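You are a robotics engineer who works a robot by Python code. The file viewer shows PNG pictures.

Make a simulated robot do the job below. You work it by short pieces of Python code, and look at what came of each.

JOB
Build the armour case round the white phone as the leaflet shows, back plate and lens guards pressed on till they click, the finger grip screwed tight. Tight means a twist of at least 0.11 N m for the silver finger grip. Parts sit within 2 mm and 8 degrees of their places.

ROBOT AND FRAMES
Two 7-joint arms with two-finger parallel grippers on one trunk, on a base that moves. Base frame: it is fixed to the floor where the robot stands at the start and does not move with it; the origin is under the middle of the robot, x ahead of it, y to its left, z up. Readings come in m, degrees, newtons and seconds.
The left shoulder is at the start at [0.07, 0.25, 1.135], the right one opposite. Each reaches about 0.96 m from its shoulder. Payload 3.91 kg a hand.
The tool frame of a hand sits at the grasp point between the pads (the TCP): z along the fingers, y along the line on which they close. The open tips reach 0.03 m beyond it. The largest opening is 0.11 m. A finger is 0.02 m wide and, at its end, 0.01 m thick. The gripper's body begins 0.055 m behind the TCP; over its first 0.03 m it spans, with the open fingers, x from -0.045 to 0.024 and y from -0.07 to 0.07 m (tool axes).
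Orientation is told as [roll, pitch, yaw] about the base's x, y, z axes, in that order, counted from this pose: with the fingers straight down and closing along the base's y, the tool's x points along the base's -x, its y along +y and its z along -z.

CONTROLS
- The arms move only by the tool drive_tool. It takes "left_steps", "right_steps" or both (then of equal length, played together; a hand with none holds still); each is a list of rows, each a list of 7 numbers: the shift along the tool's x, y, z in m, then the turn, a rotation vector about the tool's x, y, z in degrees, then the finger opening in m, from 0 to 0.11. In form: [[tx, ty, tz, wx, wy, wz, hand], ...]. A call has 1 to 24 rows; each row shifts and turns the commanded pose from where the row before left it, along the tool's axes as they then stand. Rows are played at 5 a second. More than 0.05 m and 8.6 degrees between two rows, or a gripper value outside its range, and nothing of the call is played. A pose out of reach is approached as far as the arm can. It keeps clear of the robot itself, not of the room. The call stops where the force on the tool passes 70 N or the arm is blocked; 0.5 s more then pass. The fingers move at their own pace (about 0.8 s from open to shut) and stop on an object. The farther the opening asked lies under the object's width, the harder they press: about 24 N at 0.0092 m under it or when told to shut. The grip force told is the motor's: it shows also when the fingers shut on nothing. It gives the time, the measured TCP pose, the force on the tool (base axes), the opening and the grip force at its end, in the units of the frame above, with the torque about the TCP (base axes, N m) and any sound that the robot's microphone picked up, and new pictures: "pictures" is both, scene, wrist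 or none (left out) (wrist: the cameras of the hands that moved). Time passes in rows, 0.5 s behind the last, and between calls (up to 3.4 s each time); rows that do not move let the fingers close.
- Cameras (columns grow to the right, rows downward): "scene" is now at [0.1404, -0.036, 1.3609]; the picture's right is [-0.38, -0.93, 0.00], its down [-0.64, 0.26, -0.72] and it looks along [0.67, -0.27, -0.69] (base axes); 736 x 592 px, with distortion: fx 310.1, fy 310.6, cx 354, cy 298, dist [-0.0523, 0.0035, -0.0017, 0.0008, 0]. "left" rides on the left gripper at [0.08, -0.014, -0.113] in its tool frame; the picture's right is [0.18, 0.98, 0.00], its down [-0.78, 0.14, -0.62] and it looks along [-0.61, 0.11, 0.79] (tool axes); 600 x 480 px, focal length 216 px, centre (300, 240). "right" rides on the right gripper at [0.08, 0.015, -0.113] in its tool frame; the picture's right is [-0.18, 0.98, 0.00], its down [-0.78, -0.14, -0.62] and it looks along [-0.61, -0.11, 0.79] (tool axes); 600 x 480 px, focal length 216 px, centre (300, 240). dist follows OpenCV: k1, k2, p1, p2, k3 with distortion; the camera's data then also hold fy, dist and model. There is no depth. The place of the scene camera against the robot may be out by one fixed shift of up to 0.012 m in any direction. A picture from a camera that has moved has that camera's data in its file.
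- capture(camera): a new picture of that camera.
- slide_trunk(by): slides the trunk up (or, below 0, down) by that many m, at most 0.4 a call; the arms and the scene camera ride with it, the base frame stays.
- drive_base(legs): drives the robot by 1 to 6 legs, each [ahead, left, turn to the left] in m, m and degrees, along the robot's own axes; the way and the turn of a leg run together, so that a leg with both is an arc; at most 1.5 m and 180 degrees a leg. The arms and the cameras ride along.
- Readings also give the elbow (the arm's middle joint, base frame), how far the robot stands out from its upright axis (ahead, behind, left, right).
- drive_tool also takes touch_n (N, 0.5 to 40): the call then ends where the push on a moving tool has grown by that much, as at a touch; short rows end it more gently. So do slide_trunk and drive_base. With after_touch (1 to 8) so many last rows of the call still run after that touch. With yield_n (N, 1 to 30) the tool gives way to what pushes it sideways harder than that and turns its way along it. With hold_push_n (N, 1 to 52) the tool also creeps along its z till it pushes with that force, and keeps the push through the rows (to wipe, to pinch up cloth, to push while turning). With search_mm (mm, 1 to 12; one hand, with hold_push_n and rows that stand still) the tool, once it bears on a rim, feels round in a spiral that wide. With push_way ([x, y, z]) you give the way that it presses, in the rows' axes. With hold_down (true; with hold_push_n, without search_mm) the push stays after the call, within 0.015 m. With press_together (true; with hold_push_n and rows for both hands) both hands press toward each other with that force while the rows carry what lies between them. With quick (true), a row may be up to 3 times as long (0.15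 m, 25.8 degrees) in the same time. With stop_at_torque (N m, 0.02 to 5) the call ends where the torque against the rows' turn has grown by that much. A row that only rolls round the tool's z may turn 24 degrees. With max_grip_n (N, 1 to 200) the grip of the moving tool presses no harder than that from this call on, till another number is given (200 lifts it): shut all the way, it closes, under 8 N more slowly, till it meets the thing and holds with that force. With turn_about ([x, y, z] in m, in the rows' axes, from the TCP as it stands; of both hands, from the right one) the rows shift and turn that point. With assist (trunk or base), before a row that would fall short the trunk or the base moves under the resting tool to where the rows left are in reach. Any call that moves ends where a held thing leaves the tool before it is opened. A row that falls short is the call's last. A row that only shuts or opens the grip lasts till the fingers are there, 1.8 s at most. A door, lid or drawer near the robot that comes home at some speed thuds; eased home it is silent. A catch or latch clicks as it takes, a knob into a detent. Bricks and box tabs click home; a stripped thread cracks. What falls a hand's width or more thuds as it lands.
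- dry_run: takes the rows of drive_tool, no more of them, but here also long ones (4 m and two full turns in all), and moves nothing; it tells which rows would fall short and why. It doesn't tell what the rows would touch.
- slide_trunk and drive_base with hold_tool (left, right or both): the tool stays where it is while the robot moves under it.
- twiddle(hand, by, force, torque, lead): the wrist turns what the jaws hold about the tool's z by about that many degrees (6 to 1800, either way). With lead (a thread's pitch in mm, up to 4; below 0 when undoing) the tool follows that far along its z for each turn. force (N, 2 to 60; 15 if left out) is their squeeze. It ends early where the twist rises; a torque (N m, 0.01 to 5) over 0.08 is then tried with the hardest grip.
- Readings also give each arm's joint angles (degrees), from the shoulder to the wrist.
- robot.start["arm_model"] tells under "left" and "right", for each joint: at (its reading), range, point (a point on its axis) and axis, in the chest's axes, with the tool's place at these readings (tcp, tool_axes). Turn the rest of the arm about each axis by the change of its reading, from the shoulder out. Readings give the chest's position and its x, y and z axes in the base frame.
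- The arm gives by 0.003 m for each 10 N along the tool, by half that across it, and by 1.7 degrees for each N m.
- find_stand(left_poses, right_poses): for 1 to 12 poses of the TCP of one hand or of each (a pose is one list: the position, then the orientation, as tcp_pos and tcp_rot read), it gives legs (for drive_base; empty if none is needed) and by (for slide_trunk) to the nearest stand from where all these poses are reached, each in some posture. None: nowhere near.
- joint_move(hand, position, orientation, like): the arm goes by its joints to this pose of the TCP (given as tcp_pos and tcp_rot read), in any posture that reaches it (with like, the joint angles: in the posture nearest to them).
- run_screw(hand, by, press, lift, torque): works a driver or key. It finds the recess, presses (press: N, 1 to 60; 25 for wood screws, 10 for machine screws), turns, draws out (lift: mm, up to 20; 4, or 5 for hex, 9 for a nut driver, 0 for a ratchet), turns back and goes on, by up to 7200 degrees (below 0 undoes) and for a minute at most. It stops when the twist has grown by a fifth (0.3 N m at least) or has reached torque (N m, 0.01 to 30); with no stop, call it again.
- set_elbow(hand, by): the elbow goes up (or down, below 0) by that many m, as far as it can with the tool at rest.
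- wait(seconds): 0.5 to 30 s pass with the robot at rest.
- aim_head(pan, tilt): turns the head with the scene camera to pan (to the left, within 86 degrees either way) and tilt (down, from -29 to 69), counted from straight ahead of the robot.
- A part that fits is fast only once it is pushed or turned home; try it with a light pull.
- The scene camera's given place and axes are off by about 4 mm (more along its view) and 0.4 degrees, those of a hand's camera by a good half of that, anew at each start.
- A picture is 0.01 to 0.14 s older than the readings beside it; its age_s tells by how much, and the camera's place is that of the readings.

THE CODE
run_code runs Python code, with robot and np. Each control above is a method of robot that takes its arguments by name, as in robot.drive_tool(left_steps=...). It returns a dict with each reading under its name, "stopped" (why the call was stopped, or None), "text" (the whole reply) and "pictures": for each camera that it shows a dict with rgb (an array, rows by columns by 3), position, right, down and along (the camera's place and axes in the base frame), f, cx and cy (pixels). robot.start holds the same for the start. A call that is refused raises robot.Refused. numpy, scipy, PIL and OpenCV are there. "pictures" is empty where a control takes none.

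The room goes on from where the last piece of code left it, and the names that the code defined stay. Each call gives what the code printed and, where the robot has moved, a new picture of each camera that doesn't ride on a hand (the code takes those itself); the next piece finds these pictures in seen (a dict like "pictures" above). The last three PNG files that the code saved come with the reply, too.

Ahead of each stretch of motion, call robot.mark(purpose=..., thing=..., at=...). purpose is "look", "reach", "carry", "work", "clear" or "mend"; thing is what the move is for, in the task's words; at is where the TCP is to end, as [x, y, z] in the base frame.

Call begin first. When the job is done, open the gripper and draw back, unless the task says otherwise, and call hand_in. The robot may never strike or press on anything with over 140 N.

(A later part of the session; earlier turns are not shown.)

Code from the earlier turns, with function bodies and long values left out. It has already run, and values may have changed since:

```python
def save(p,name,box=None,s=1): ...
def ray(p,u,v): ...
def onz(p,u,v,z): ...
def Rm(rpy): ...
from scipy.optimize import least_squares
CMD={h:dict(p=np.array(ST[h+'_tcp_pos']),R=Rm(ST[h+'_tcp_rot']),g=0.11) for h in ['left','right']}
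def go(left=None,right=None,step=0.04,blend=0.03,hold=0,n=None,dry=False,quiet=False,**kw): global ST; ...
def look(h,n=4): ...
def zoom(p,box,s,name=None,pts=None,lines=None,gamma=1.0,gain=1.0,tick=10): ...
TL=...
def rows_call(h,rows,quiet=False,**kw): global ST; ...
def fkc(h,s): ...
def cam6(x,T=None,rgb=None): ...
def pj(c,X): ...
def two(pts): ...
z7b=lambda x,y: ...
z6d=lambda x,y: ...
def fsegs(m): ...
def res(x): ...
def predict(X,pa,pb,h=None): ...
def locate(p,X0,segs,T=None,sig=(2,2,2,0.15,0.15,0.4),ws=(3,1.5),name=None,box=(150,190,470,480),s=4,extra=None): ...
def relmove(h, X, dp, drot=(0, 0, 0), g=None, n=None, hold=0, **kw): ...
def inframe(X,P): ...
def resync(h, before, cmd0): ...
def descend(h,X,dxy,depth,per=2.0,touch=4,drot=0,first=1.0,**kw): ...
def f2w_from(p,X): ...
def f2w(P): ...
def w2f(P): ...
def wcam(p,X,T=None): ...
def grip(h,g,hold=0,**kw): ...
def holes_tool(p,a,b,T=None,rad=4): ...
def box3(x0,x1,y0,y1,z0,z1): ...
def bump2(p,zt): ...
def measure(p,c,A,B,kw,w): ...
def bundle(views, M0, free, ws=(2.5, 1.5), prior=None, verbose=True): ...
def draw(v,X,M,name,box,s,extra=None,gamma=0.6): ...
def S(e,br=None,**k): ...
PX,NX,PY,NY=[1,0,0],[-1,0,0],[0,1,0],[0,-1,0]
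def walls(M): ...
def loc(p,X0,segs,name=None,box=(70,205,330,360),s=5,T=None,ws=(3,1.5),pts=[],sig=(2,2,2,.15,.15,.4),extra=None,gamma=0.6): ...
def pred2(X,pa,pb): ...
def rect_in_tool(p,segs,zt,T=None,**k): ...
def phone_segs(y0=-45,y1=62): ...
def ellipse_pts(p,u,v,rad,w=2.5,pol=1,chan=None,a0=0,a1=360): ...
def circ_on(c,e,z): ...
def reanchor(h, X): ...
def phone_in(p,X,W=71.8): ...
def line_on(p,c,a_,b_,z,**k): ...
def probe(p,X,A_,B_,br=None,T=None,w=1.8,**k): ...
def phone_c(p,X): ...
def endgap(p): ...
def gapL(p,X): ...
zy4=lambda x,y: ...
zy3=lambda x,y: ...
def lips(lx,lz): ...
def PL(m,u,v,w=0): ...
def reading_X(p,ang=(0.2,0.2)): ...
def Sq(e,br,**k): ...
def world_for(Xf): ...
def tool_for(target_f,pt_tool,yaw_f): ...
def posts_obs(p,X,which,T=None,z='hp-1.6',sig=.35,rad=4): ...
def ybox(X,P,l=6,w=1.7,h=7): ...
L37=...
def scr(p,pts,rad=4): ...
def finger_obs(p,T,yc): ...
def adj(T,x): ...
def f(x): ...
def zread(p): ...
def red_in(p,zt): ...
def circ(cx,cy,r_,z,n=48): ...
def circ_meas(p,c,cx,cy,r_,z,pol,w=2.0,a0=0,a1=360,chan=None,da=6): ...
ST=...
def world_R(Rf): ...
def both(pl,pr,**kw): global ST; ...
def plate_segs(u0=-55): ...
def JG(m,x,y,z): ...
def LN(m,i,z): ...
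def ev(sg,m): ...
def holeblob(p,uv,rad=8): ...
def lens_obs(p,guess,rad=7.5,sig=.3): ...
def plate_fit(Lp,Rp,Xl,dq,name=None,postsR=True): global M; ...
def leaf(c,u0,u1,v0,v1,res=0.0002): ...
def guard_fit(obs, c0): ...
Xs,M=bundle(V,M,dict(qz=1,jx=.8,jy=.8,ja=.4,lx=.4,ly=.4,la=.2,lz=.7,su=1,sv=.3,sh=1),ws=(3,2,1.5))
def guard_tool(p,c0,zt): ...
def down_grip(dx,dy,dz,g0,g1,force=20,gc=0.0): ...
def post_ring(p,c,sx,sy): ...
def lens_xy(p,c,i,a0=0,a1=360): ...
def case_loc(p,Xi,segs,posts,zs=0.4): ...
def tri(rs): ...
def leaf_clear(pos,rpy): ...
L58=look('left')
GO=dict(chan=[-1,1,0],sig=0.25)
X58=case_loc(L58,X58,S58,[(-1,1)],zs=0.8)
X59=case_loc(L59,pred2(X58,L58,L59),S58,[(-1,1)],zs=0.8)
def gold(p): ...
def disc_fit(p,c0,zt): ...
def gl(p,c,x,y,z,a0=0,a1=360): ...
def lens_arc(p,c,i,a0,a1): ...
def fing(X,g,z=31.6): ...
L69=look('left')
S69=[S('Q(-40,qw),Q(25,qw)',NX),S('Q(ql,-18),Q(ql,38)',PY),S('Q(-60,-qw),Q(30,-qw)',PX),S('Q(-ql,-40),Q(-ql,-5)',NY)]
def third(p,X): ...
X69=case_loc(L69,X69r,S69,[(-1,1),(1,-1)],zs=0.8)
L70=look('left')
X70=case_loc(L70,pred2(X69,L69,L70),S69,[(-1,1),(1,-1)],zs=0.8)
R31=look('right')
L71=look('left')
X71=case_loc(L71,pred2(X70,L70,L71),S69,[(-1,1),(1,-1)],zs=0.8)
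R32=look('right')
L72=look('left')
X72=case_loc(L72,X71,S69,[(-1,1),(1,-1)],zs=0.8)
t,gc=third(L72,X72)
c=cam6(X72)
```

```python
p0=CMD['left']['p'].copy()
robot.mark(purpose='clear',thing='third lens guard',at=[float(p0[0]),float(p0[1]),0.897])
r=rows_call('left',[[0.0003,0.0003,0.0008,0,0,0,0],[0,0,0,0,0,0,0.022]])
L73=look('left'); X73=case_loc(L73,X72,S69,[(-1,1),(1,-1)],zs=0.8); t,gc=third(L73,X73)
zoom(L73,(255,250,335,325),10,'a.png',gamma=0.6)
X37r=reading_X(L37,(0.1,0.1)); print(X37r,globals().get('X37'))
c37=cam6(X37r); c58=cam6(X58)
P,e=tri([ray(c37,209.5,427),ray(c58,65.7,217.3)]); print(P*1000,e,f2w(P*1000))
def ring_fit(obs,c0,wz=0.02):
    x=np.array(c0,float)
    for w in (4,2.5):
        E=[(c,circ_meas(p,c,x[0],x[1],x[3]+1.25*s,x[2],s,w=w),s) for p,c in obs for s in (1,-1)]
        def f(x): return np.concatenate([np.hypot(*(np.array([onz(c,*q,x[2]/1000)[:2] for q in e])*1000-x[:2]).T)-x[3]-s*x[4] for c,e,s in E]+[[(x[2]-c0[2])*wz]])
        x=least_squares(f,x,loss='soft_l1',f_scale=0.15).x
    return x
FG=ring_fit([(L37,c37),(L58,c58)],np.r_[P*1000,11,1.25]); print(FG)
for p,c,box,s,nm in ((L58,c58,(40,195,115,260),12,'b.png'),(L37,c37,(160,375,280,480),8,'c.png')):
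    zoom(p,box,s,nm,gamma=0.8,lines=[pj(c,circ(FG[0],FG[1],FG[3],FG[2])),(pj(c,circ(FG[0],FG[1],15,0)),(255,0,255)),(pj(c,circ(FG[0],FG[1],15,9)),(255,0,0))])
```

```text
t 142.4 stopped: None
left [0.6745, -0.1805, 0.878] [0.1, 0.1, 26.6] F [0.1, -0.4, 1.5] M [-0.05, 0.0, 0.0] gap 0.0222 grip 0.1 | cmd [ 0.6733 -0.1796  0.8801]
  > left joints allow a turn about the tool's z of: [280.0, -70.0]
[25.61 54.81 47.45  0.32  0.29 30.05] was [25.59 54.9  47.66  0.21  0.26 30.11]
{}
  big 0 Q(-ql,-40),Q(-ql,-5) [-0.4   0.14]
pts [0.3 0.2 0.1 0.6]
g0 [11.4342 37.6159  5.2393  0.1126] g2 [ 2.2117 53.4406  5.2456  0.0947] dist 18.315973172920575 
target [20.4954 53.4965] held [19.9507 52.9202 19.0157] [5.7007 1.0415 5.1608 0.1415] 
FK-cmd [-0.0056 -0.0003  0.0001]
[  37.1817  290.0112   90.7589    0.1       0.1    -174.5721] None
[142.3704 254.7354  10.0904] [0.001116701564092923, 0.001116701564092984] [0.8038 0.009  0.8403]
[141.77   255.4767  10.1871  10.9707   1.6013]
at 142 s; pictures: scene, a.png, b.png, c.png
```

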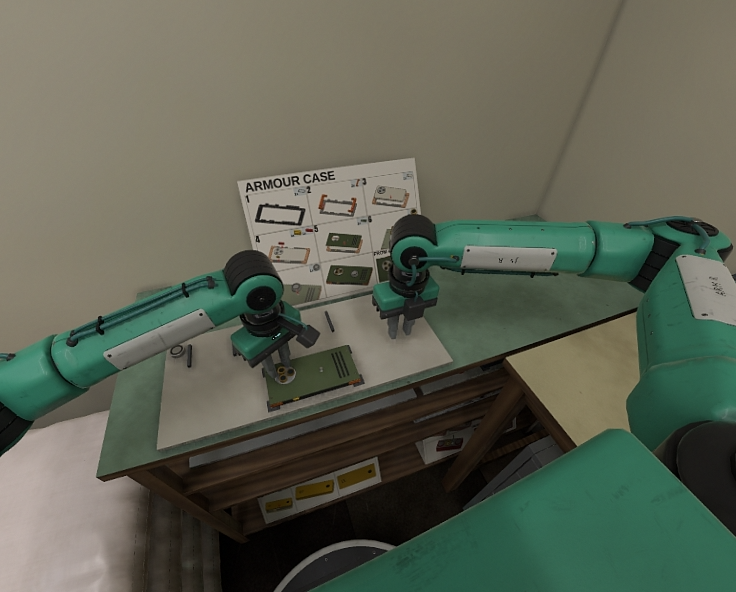

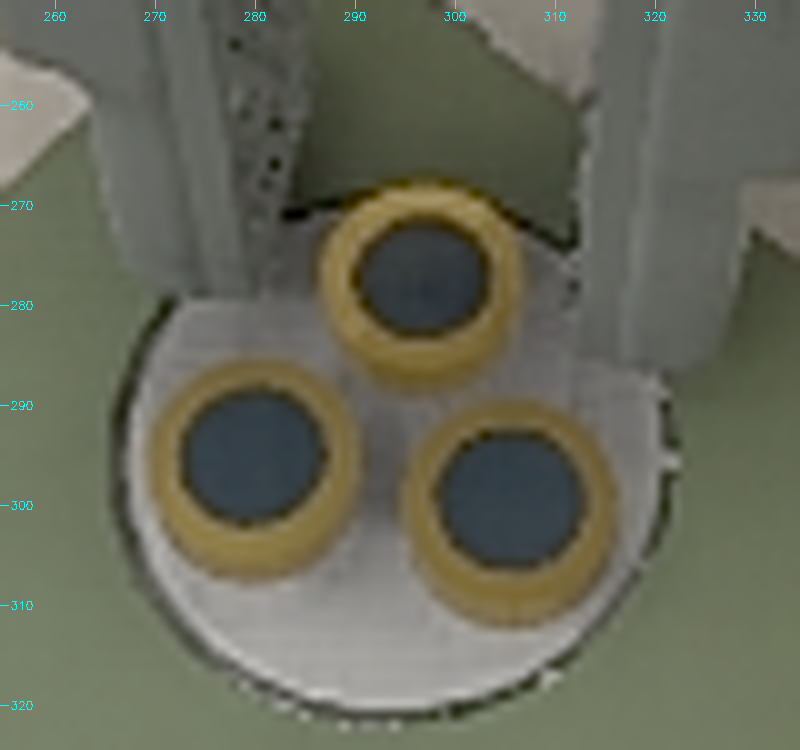

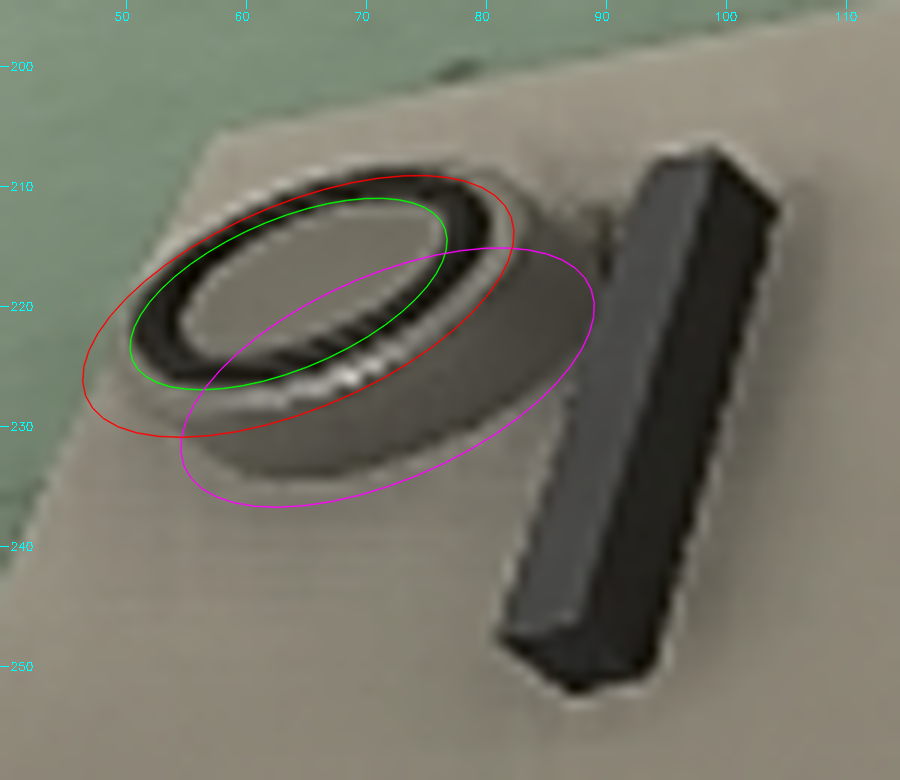

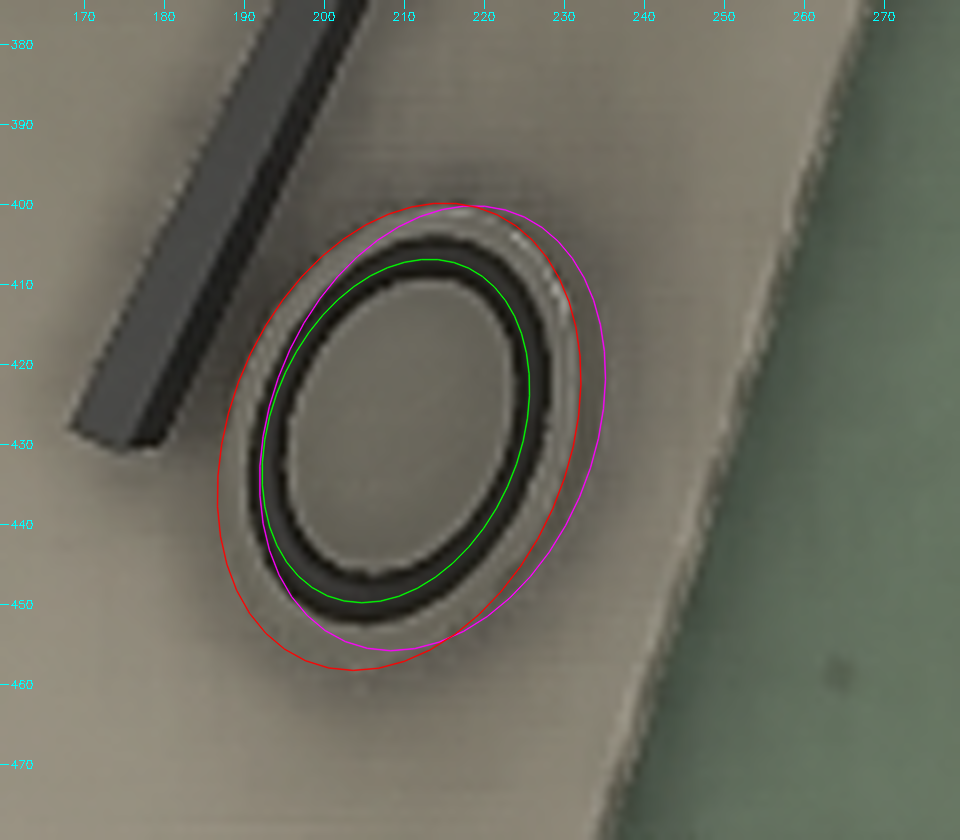

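```python
rail=np.array([onz(c37,*uv,0.0075)*1000 for uv in [(175,431),(168,428.3),(200.5,376)]]); print(rail-[FG[0],FG[1],0])
def seg_d(P,A,B):
    t=np.clip((P-A)@(B-A)/((B-A)@(B-A)),0,1); return np.linalg.norm(P-A-t*(B-A))
for yw in (55,65,70,75,80,90):
    Xp=np.r_[np.r_[FG[:2],0]-Rm([0,0,yw])@np.array([-0.7,1.4,34.5]),0,0,yw]
    d=min(seg_d((f[i]+(f[i+1]-f[i])*s)[:2],rail[0,:2],rail[2,:2]) for f in fing(Xp,40) for i in range(4) for s in np.linspace(0,1,11)); print(yw,round(d,1))
for n in (50,51,52,55,58,59,60,61,62,63,69,70,71):
    p=globals().get(f'L{n}'); X=globals().get(f'X{n}')
    if X is not None: print(n,round(X[5]),np.round(X[:3]-reading_X(p)[:3],1))
YW=75
pos,rpy=tool_for([142.3,255.2,0],[-0.0007,0.0014,0.058],YW); p0=CMD['left']['p'].copy()
way=[([p0[0],p0[1],0.902],None,0.024),([pos[0]-0.015,pos[1]-0.025,0.903],[0,0,rpy[2]-4],0.042),(pos,rpy,0.042)]
wayR=[([0.655,-0.52,0.895],None,0.02)]
print(pos,rpy)
rr=go(left=way,right=wayR,blend=0.012,hold=2,dry=True)
```

```text
[[  8.2964 -22.2773   7.5   ]
 [  8.3822 -27.7531   7.5   ]
 [-24.6506 -22.7513   7.5   ]]
55 2.8
65 6.7
70 8.7
75 10.7
80 12.6
90 12.0
50 -90 [-0.  -0.  -0.3]
51 -90 [ 0.3  0.8 -0.2]
52 -90 [ 1.   0.8 -0.2]
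55 -90 [ 1.   0.5 -0.1]
58 -30 [ 1.4  0.9 -0.3]
59 -30 [ 1.3  0.7 -0.5]
60 -30 [ 1.2  1.8 -0.7]
61 -30 [ 0.5  1.5 -1. ]
62 -30 [ 0.8  1.6 -0.6]
63 -30 [ 1.3  1.4 -1.6]
69 30 [1.2 1.  0.1]
70 30 [1.  0.8 0.3]
71 30 [ 1.  -0.4 -0.1]
[0.8021 0.0112 0.8879] [0, 0, np.float64(71.52211713418882)]
11 every row is in reach
at 142 s; pictures: scene
```

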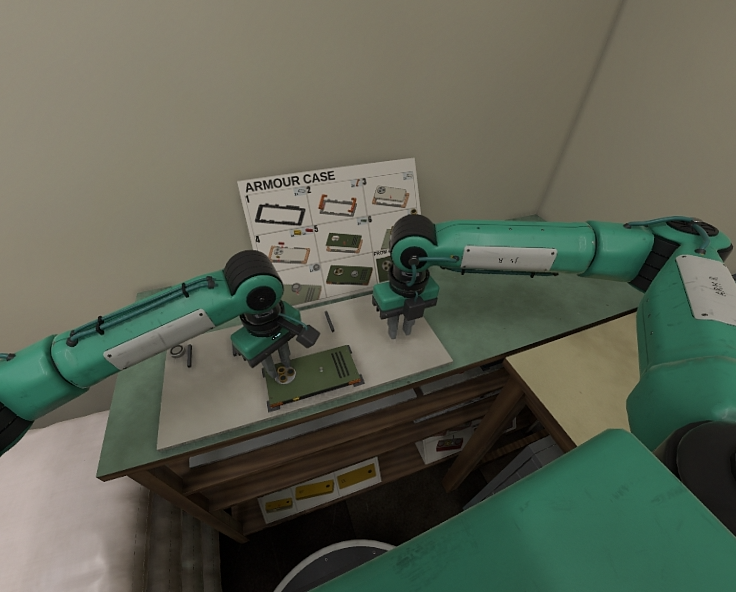

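```python
YW=70
pos,rpy=tool_for([142.3,255.2,0],[-0.0008,0.0014,0.056],YW)
way=[([p0[0],p0[1],0.902],None,0.024),([pos[0]-0.015,pos[1]-0.025,0.902],[0,0,rpy[2]-4],0.042),(pos,rpy,0.042)]
robot.mark(purpose='reach',thing='silver finger grip',at=[float(pos[0]),float(pos[1]),0.865])
r=go(left=way,right=wayR,blend=0.012,step=0.035,hold=2)
L74=look('left'); zz=zread(L74); Xz=np.mean(zz+[0.3,-0.3,-2.0]); print(zz,Xz,fkc('left',ST)[0]-CMD['left']['p'])
save(L74,'a.png',s=2)
def ring_tool(p,c0,zt,a0=0,a1=360):
    x=np.array([c0[0],c0[1],11,1.2])
    for w in (4,2.5,1.5):
        E=[(circ_meas(p,TL,x[0],x[1],x[2]+1.2*s,zt,s,w=w,a0=a0,a1=a1),s) for s in (1,-1)]
        f=lambda x:np.concatenate([np.hypot(*(np.array([onz(TL,*q,zt/1000)[:2] for q in e])*1000-x[:2]).T)-x[2]-s*x[3] for e,s in E])
        x=least_squares(f,x,loss='soft_l1',f_scale=0.15).x
    return x
FT=ring_tool(L74,[-0.8,1.4],Xz-10); print(FT)
zoom(L74,(245,240,355,320),9,'b.png',lines=[pj(TL,circ(FT[0],FT[1],FT[2],Xz-10)),(pj(TL,circ(FT[0],FT[1],14.7,Xz)),(255,0,255))],gamma=0.8)
R33=look('right'); zoom(R33,(440,150,600,300),6,'c.png',gamma=0.8)
```

```text
t 144.9 stopped: None
left [0.8015, 0.0118, 0.8832] [-0.1, 0.4, 66.7] F [0.7, -0.8, 0.2] M [0.0, 0.0, 0.0] gap 0.0423 grip 0.1 | cmd [0.8021 0.0111 0.8859]
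right [0.6542, -0.5205, 0.8955] [-0.2, 0.1, 177.1] F [0.2, 0.0, 0.0] M [0.0, -0.02, 0.01] gap 0.0212 grip 0.1 | cmd [ 0.655 -0.52   0.895]
  > left_mean force: [-0.36, 0.12, -0.34]
  > right_mean force: [0.2, -0.12, -0.42]
  > left joints allow a turn about the tool's z of: [290.0, -50.0]
  > right joints allow a turn about the tool's z of: [120.0, -220.0]
[53.0066 53.4266 55.539 ] 53.32409507313071 [-0.0053  0.0008 -0.0002]
[-0.185   1.0675 10.9914  1.527 ]
at 145 s; pictures: scene, a.png, b.png, c.png
```

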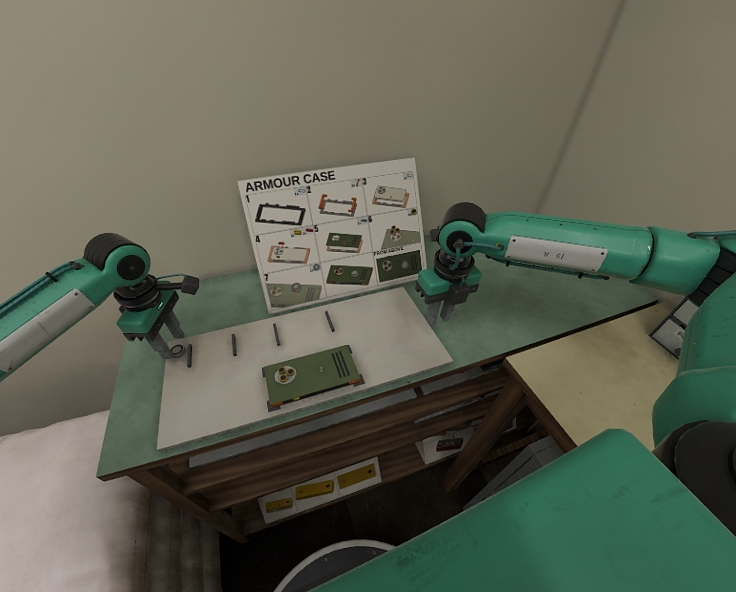

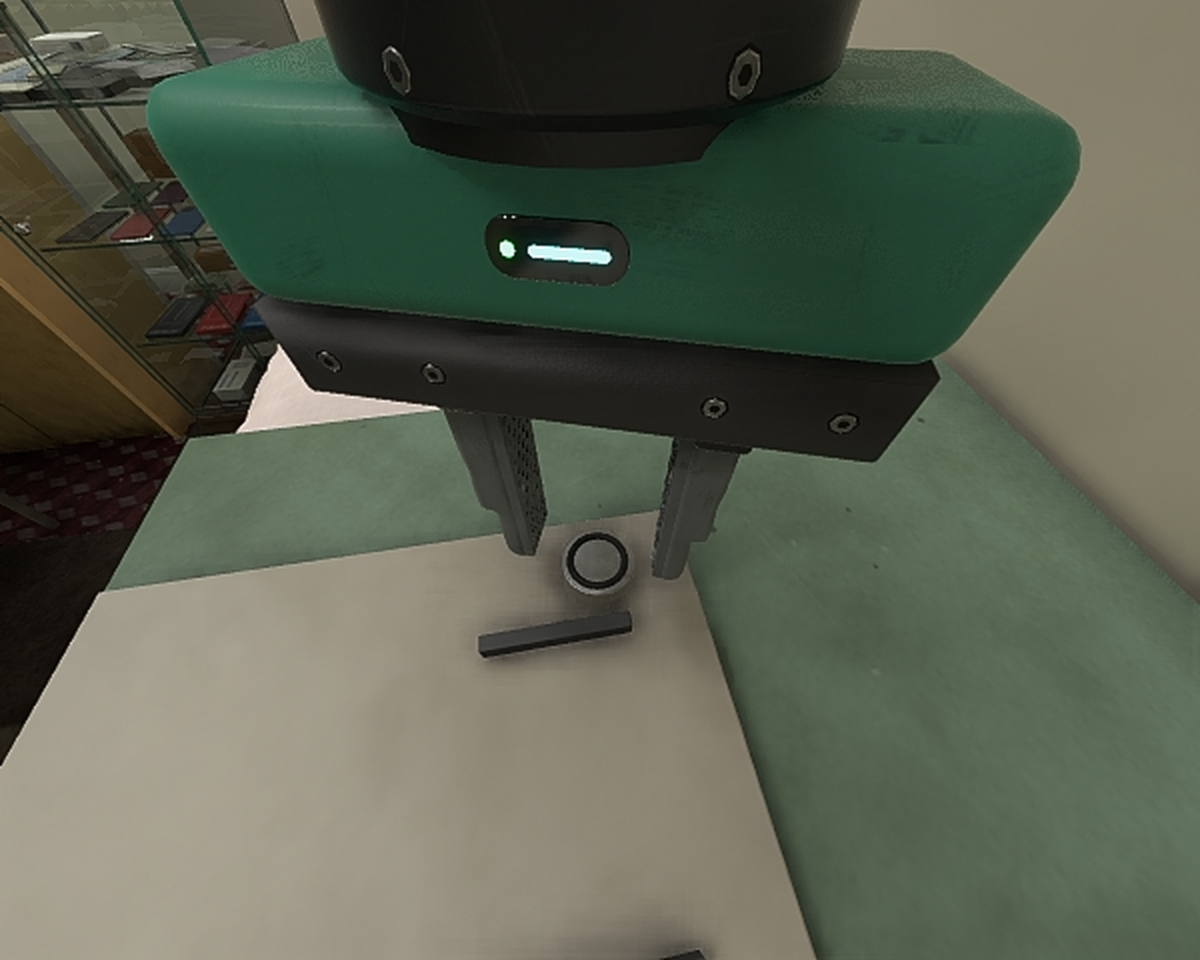

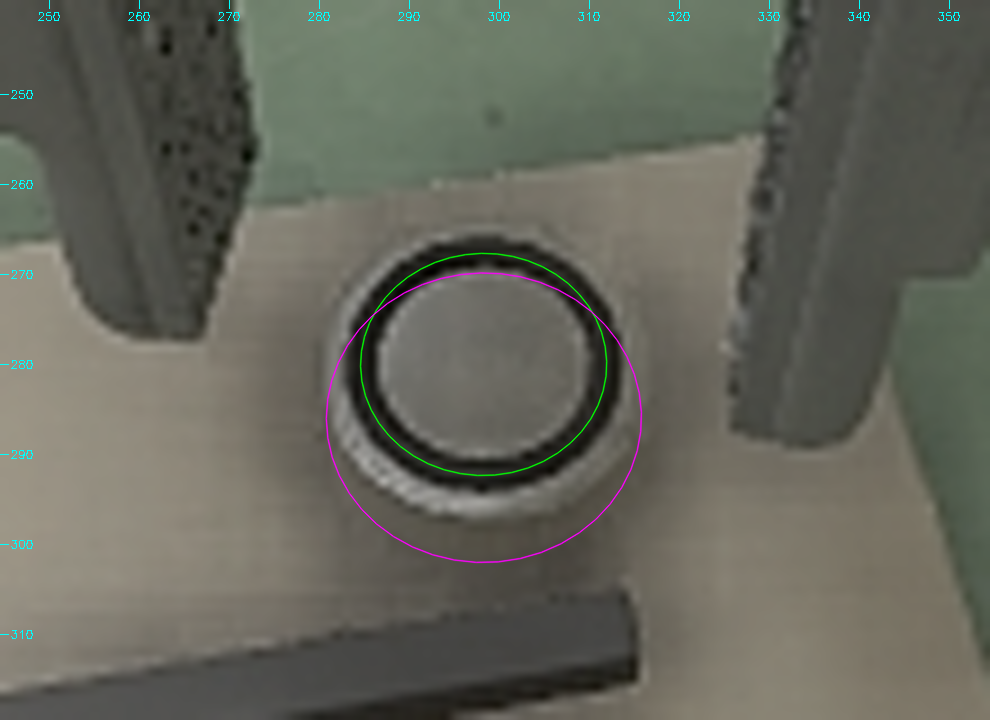

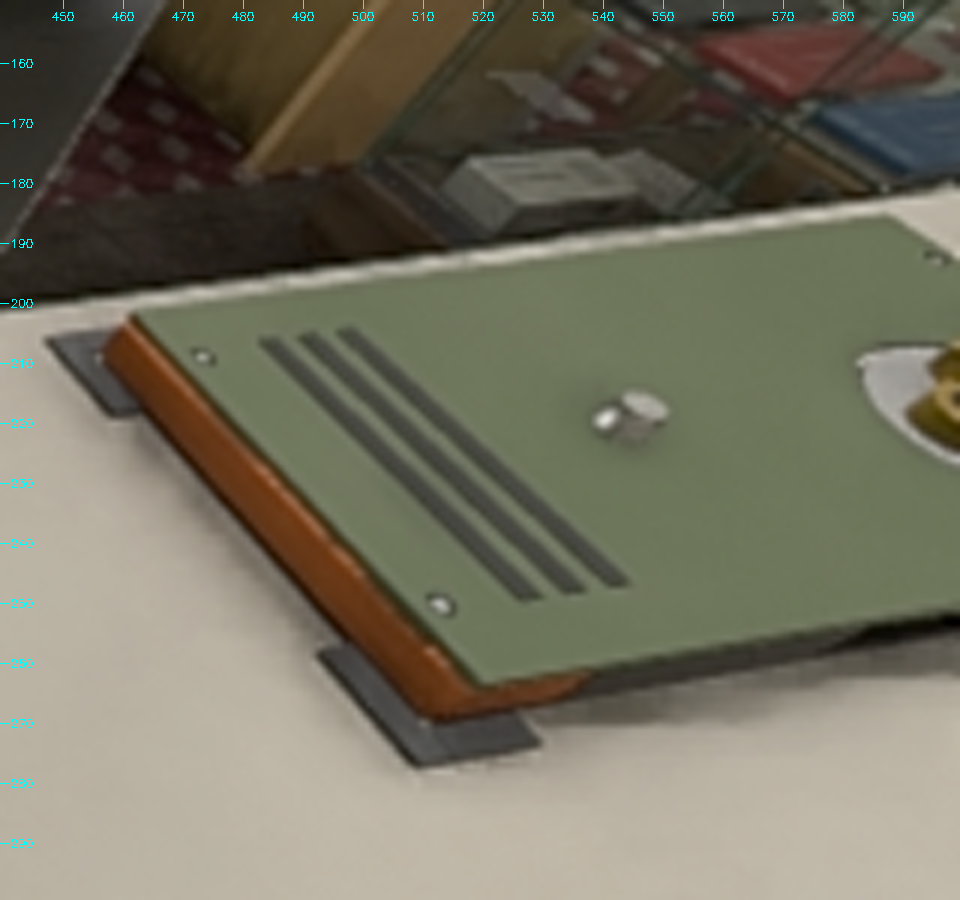

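```python
r=down_grip(-0.3,0.0,Xz-34.2,0.042,0.038)
L75=look('left'); zz=zread(L75); Xz=np.mean(zz+[0.3,-0.3,-2.0]); print(zz,Xz,fkc('left',ST)[0]-CMD['left']['p'])
ZF=Xz-10; FH=ring_tool(L75,[-0.8,1.4],ZF); print(FH)
zoom(L75,(245,230,355,310),9,'b.png',lines=[pj(TL,circ(FH[0],FH[1],FH[2],ZF)),(pj(TL,circ(FH[0],FH[1],14.7,Xz)),(255,0,255))],gamma=0.8)
```

```text
t 146.7 stopped: None
left [0.8004, 0.0128, 0.8634] [0.1, 0.3, 66.8] F [-1.2, 0.6, 0.5] M [0.01, 0.01, -0.04] gap 0.0293 grip 18.5 | cmd [0.8022 0.0114 0.8668]
  > left_mean force: [-0.16, -0.43, 0.06]
  > right_mean force: [0.07, 0.34, 0.26]
  > left joints allow a turn about the tool's z of: [290.0, -50.0]
[33.2066 34.6139 36.8155] 34.21203555434371 [-0.0057  0.0014  0.0002]
[ 0.282   1.3546 11.0055  1.5469]
at 147 s; pictures: scene, b.png
```

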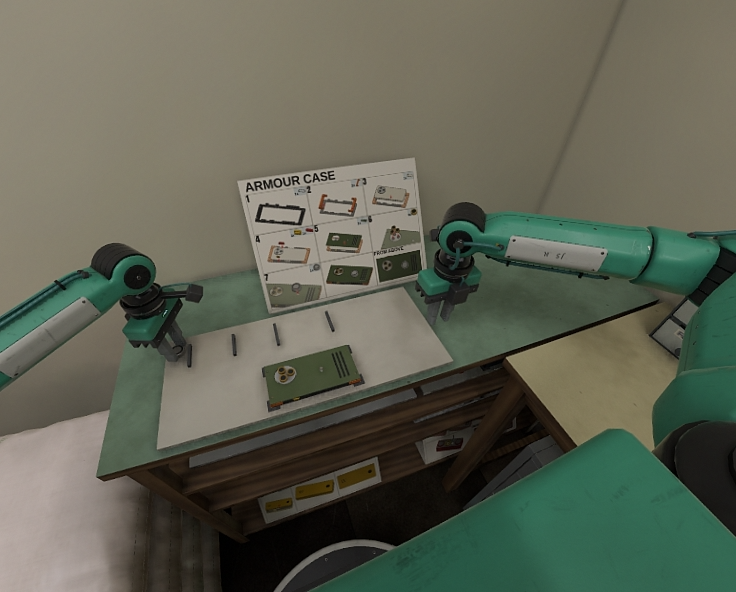

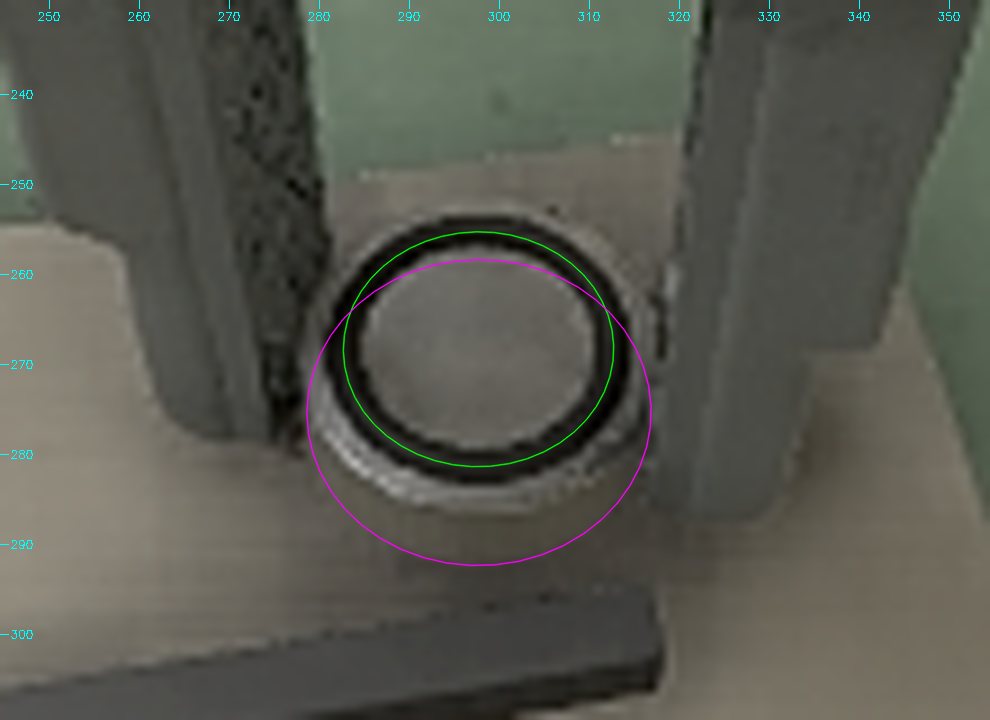

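```python
FP=np.array([FH[0],FH[1],Xz])/1000; ZB=Xz
YW=40
pos,rpy=tool_for([0.1-1.0,-20.2-0.5,17.6+7+2.5],FP,YW); p0=CMD['left']['p'].copy()
way=[([p0[0]-0.001,p0[1],0.897],None,0),([pos[0]+0.012,pos[1]+0.02,0.903],[0,0,rpy[2]+2],0),(pos,rpy,0)]
rr=go(left=way,blend=0.012,step=0.035,hold=2,dry=True); assert 'every row' in rr['text']
robot.mark(purpose='carry',thing='silver finger grip',at=[float(pos[0]),float(pos[1]),0.881])
r=go(left=way,blend=0.012,step=0.035,hold=2)
L76=look('left'); print(zread(L76),fkc('left',ST)[0]-CMD['left']['p']); X76r=reading_X(L76,(0,0))+[1,0.6,0,0,0,0]; print(X76r)
print(ring_tool(L76,FH[:2],ZF))
save(L76,'a.png',s=2)
S76=[S('Q(-60,qw),Q(25,qw)',NX),S('Q(-60,-qw),Q(-20,-qw)',PX),S('Q(-ql,-40),Q(-ql,40)',PY,**GO)]
draw(dict(p=L76,segs=S76),X76r,M,'b.png',(130,190,460,420),3);
R34=look('right'); zoom(R34,(440,150,600,300),6,'c.png',gamma=0.8)
```

```text
14 every row is in reach
t 149.7 stopped: None
left [0.6429, -0.2523, 0.8899] [-0.3, 0.2, 36.5] F [0.1, 0.3, 0.1] M [-0.03, 0.01, 0.0] gap 0.0293 grip 18.5 | cmd [ 0.6433 -0.2549  0.8912]
  > left_mean force: [-0.02, -0.11, -0.33]
  > right_mean force: [0.23, 0.31, -0.16]
  > left joints allow a turn about the tool's z of: [300.0, -50.0]
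[59.7066 59.2563 61.6447] [-0.0051  0.0026  0.0006]
[  0.3472 -19.0069  59.4815   0.       0.      39.8279]
[ 0.2871  1.3685 11.0143  1.5418]
at 150 s; pictures: scene, a.png, b.png, c.png
```

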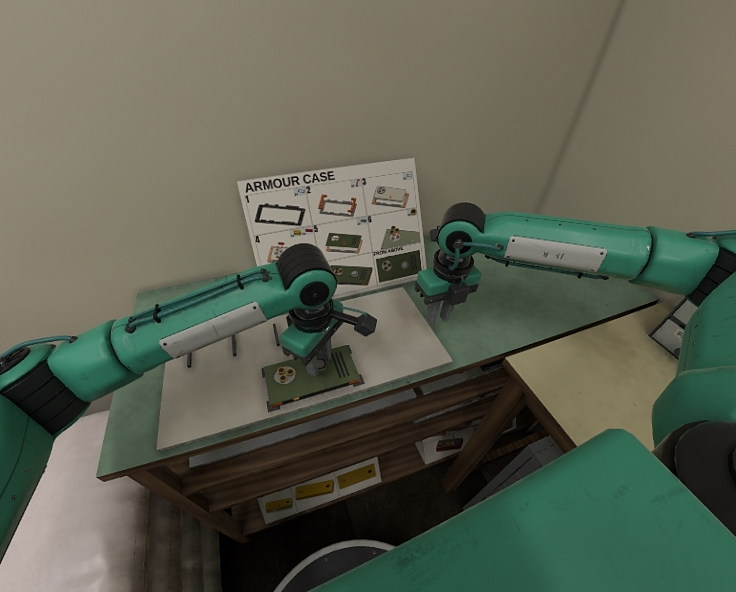

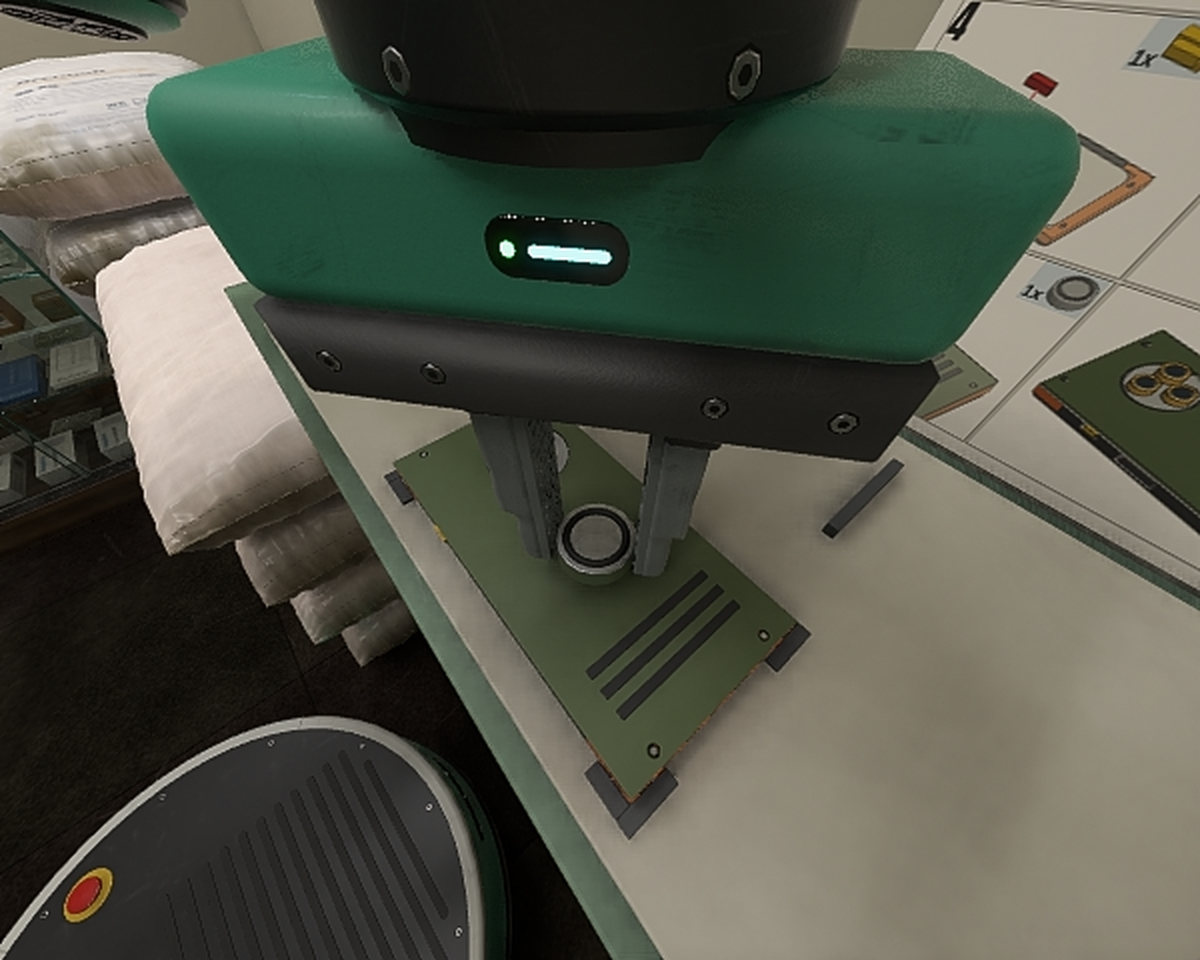

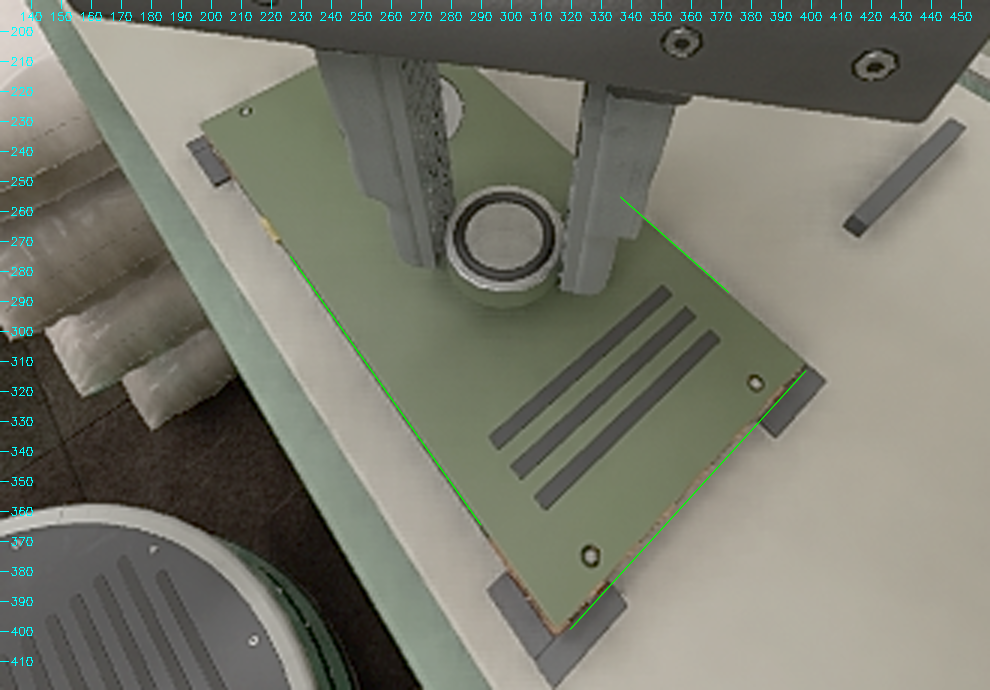

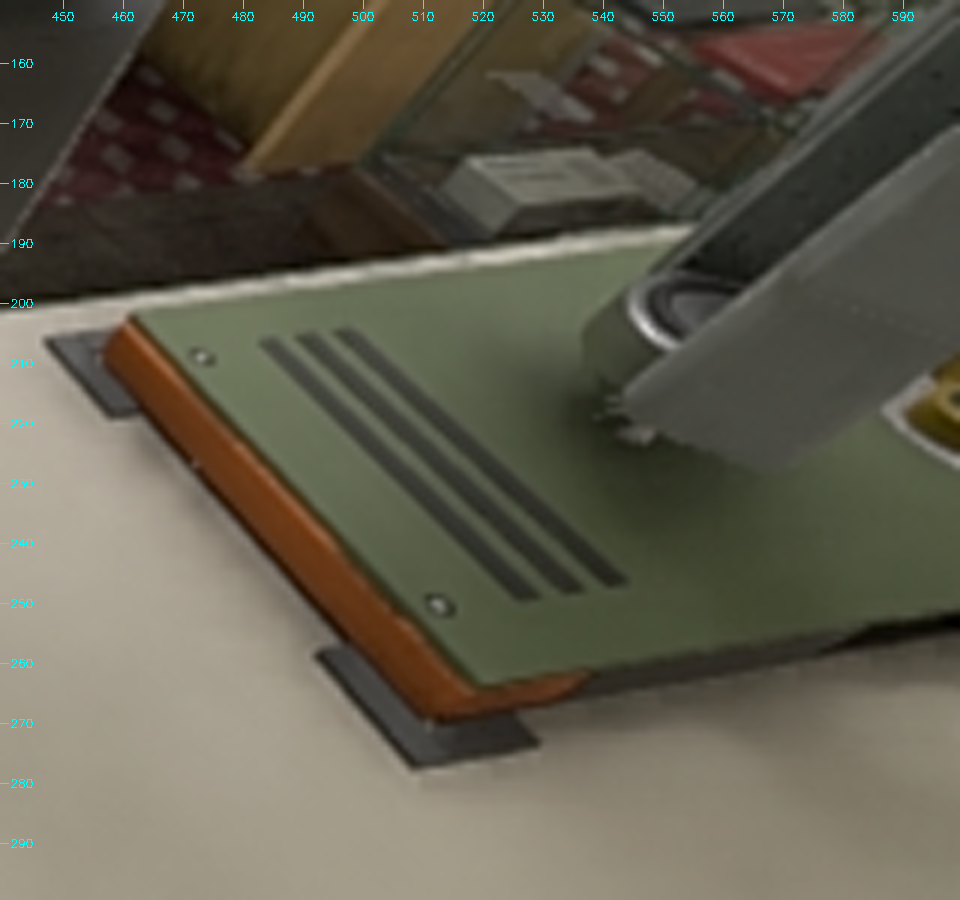

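```python
S76=[S('Q(-55,qw),Q(25,qw)',PX,chan=[-0.5,1,-0.5],sig=0.35),S('Q(-60,-qw),Q(-36,-qw)',PX),S('Q(5,-qw),Q(35,-qw)',PX),S('Q(-ql,-40),Q(-ql,40)',PY,**GO),S('Q(ql,3),Q(ql,38)',PY)]
P76=[(-1,-1),(1,-1),(-1,1)]
X76=case_loc(L76,X76r,S76,P76,zs=0.8); c=cam6(X76)
draw(dict(p=L76,segs=S76),X76,M,'b.png',(180,200,420,420),4);
print('bottom',inframe(X76,FP))
c69=cam6(X69); c59=cam6(X59)
e1=circ_meas(L69,c69,0.1,-20.2,3,17.6,-1,w=1.5); print([circ_on(c69,e1,z) for z in (0.0172,0.0176,0.018)])
print(tri([ray(c69,369.3,379.4),ray(c58,380.6,245.6)])[0]*1000)
zoom(L76,(268,243,328,300),16,'a.png',lines=[(pj(TL,circ(FH[0],FH[1],15,ZB)),(255,0,255)),pj(TL,circ(FH[0],FH[1],15,ZF+1.8))],gamma=0.6)
zoom(L76,(268,243,328,300),16,'c.png',gamma=0.6)
```

```text
[  0.26 -20.43  59.48  -0.07   0.05  39.96] was [  0.19 -20.68  59.29   0.     0.    39.83]
{}
pts [-1.  -0.5 -0.9 -1.2  0.4 -0.8]
bottom [ -0.8153 -19.6279  25.2697]
[array([  0.2603, -20.2784,   3.0144,   0.16  ]), array([  0.1629, -20.2177,   3.0064,   0.1595]), array([  0.0655, -20.1571,   2.9984,   0.1591])]
[  0.4718 -20.3221  16.7741]
at 150 s; pictures: b.png, a.png, c.png
```

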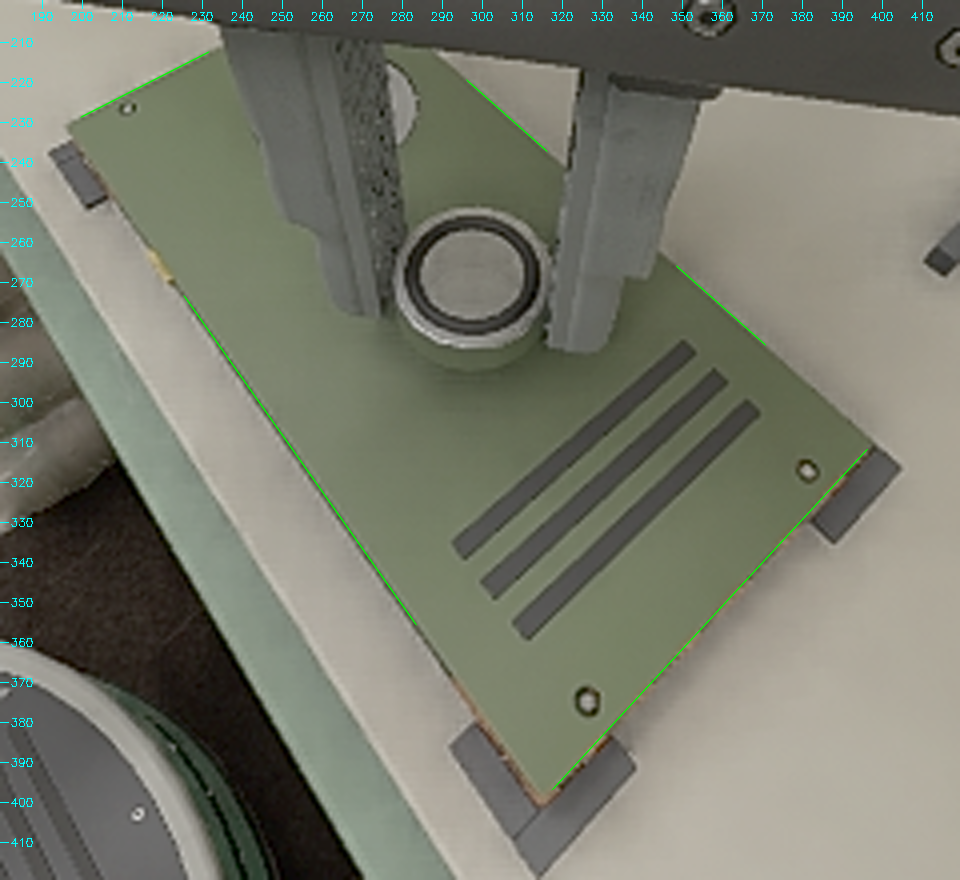

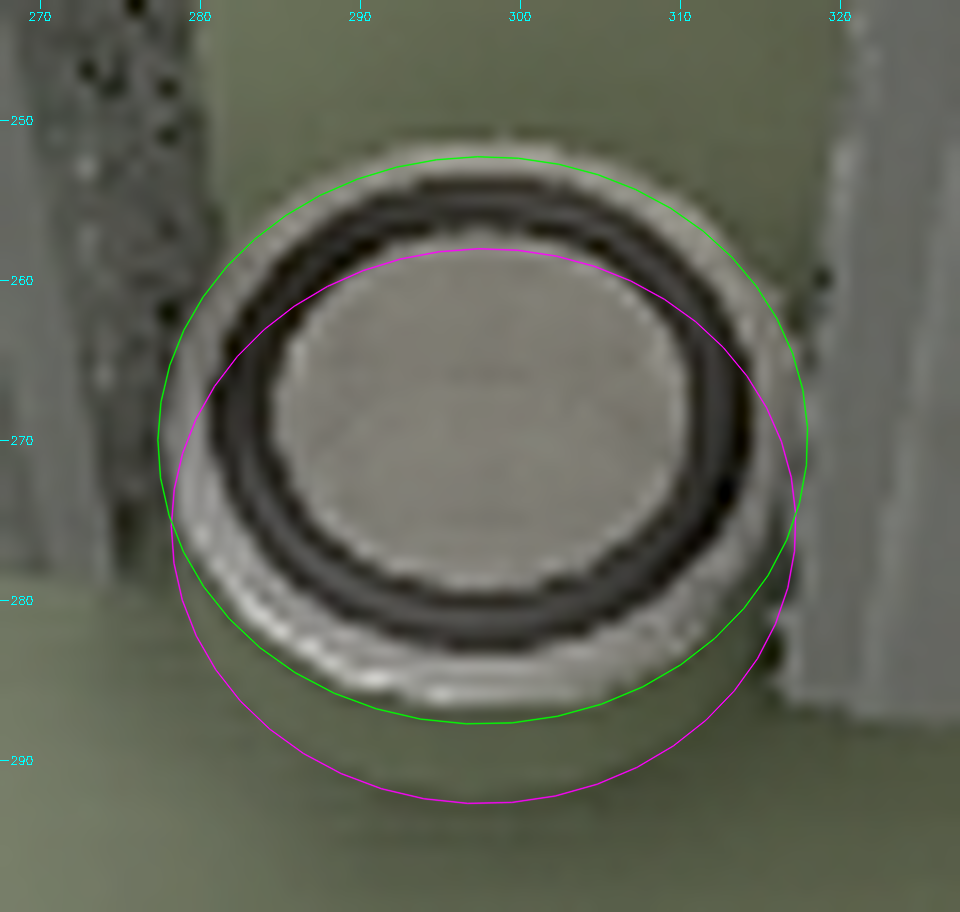

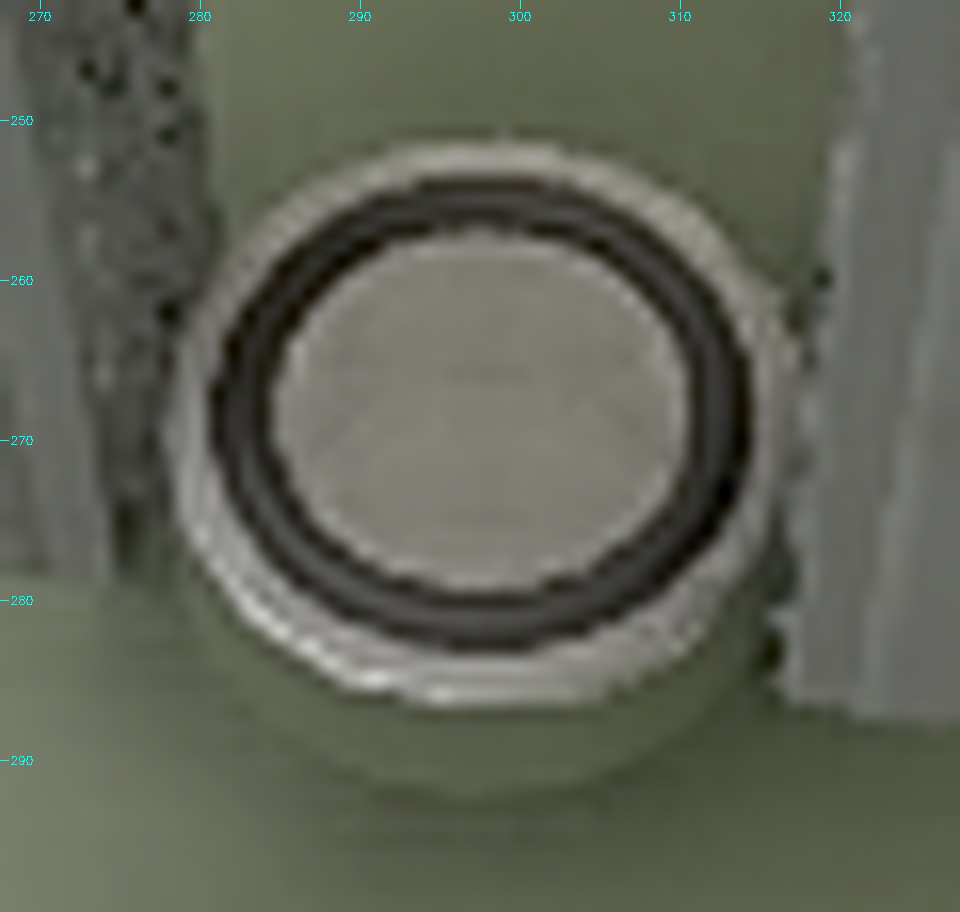

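```python
FP=np.array([0.15,1.37,ZB])/1000
r=relmove('left',X76,[0.3,0.5,-6.0],n=2,hold=2)
L77=look('left'); print(zread(L77),fkc('left',ST)[0]-CMD['left']['p'])
X77=case_loc(L77,pred2(X76,L76,L77),S76,P76,zs=0.8)
print('bottom',inframe(X77,FP),ring_tool(L77,FH[:2],ZF))
```

```text
t 150.6 stopped: None
left [0.6435, -0.254, 0.8832] [-0.3, 0.1, 36.5] F [-0.1, -0.7, 0.1] M [0.03, 0.03, -0.03] gap 0.0293 grip 18.3 | cmd [ 0.6437 -0.2544  0.8852]
  > left_mean force: [0.16, -0.2, -0.29]
  > right_mean force: [0.17, -0.12, 0.28]
  > left joints allow a turn about the tool's z of: [300.0, -50.0]
[53.0066 54.4954 55.2145] [-0.0014  0.0018  0.0002]
[  0.99 -20.26  52.92  -0.11   0.05  40.04] was [  1.   -20.51  52.86  -0.07   0.04  40.02]
{}
pts [-1.4 -1.1 -1.  -0.2 -0.1  0.2]
bottom [  0.0172 -19.3781  18.7092] [ 0.2811  1.3699 11.0133  1.5432]
at 151 s; pictures: scene
```

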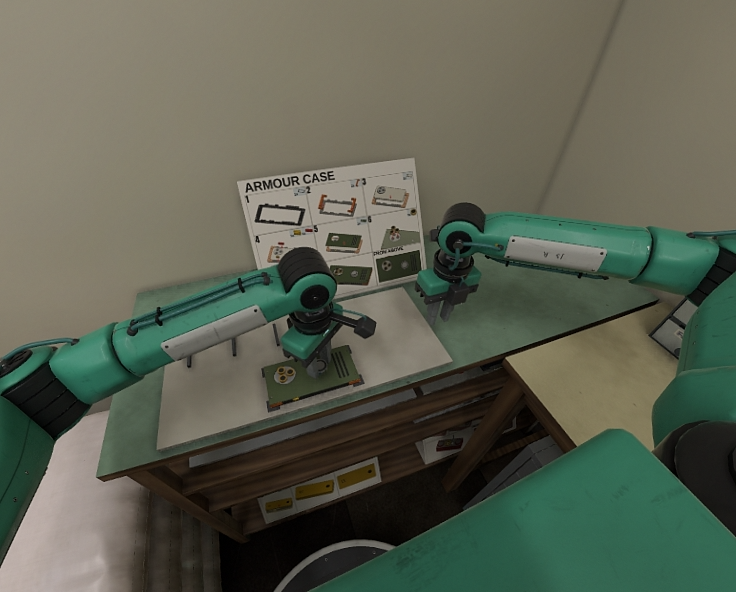

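```python
r=descend('left',X77,[0.0,-0.35],8,per=0.8,touch=3.5,first=0.4)
L78=look('left'); print(zread(L78),fkc('left',ST)[0]-CMD['left']['p'])
X78=case_loc(L78,pred2(X77,L77,L78),S76,P76,zs=0.8)
print('bottom',inframe(X78,FP),ring_tool(L78,FH[:2],ZF))
zoom(L78,(180,200,420,420),4,'a.png',gamma=0.6)
R35=look('right'); zoom(R35,(510,180,600,250),10,'c.png',gamma=0.7)
```

```text
t 152.2 stopped: stopped in row 5 (left hand): the force on the tool changed by as much as was asked; the commanded pose now lies on the row's line, as far along as the tool got
left [0.644, -0.2557, 0.8806] [-0.4, 0.0, 36.5] F [0.2, 0.9, 0.3] M [0.11, 0.01, 0.05] gap 0.0293 grip 18.4 | cmd [ 0.6437 -0.2544  0.8852]
  > left joints allow a turn about the tool's z of: [300.0, -50.0]
  > stopped in row 5 (left hand): the force on the tool changed by as much as was asked; the commanded pose now lies on the row's line, as far along as the tool got
[50.4066 50.0117 53.4225] [-0.0023 -0.0001  0.0002]
[  0.97 -21.2   50.7   -0.11  -0.04  40.12] was [  1.05 -21.27  51.07  -0.01  -0.06  40.02]
{}
pts [-0.5 -0.1 -0.2 -0.2 -0.2  1.5]
bottom [  0.0334 -20.2792  16.4849] [ 0.4026  1.3546 11.0017  1.5399]
at 152 s; pictures: scene, a.png, c.png
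```

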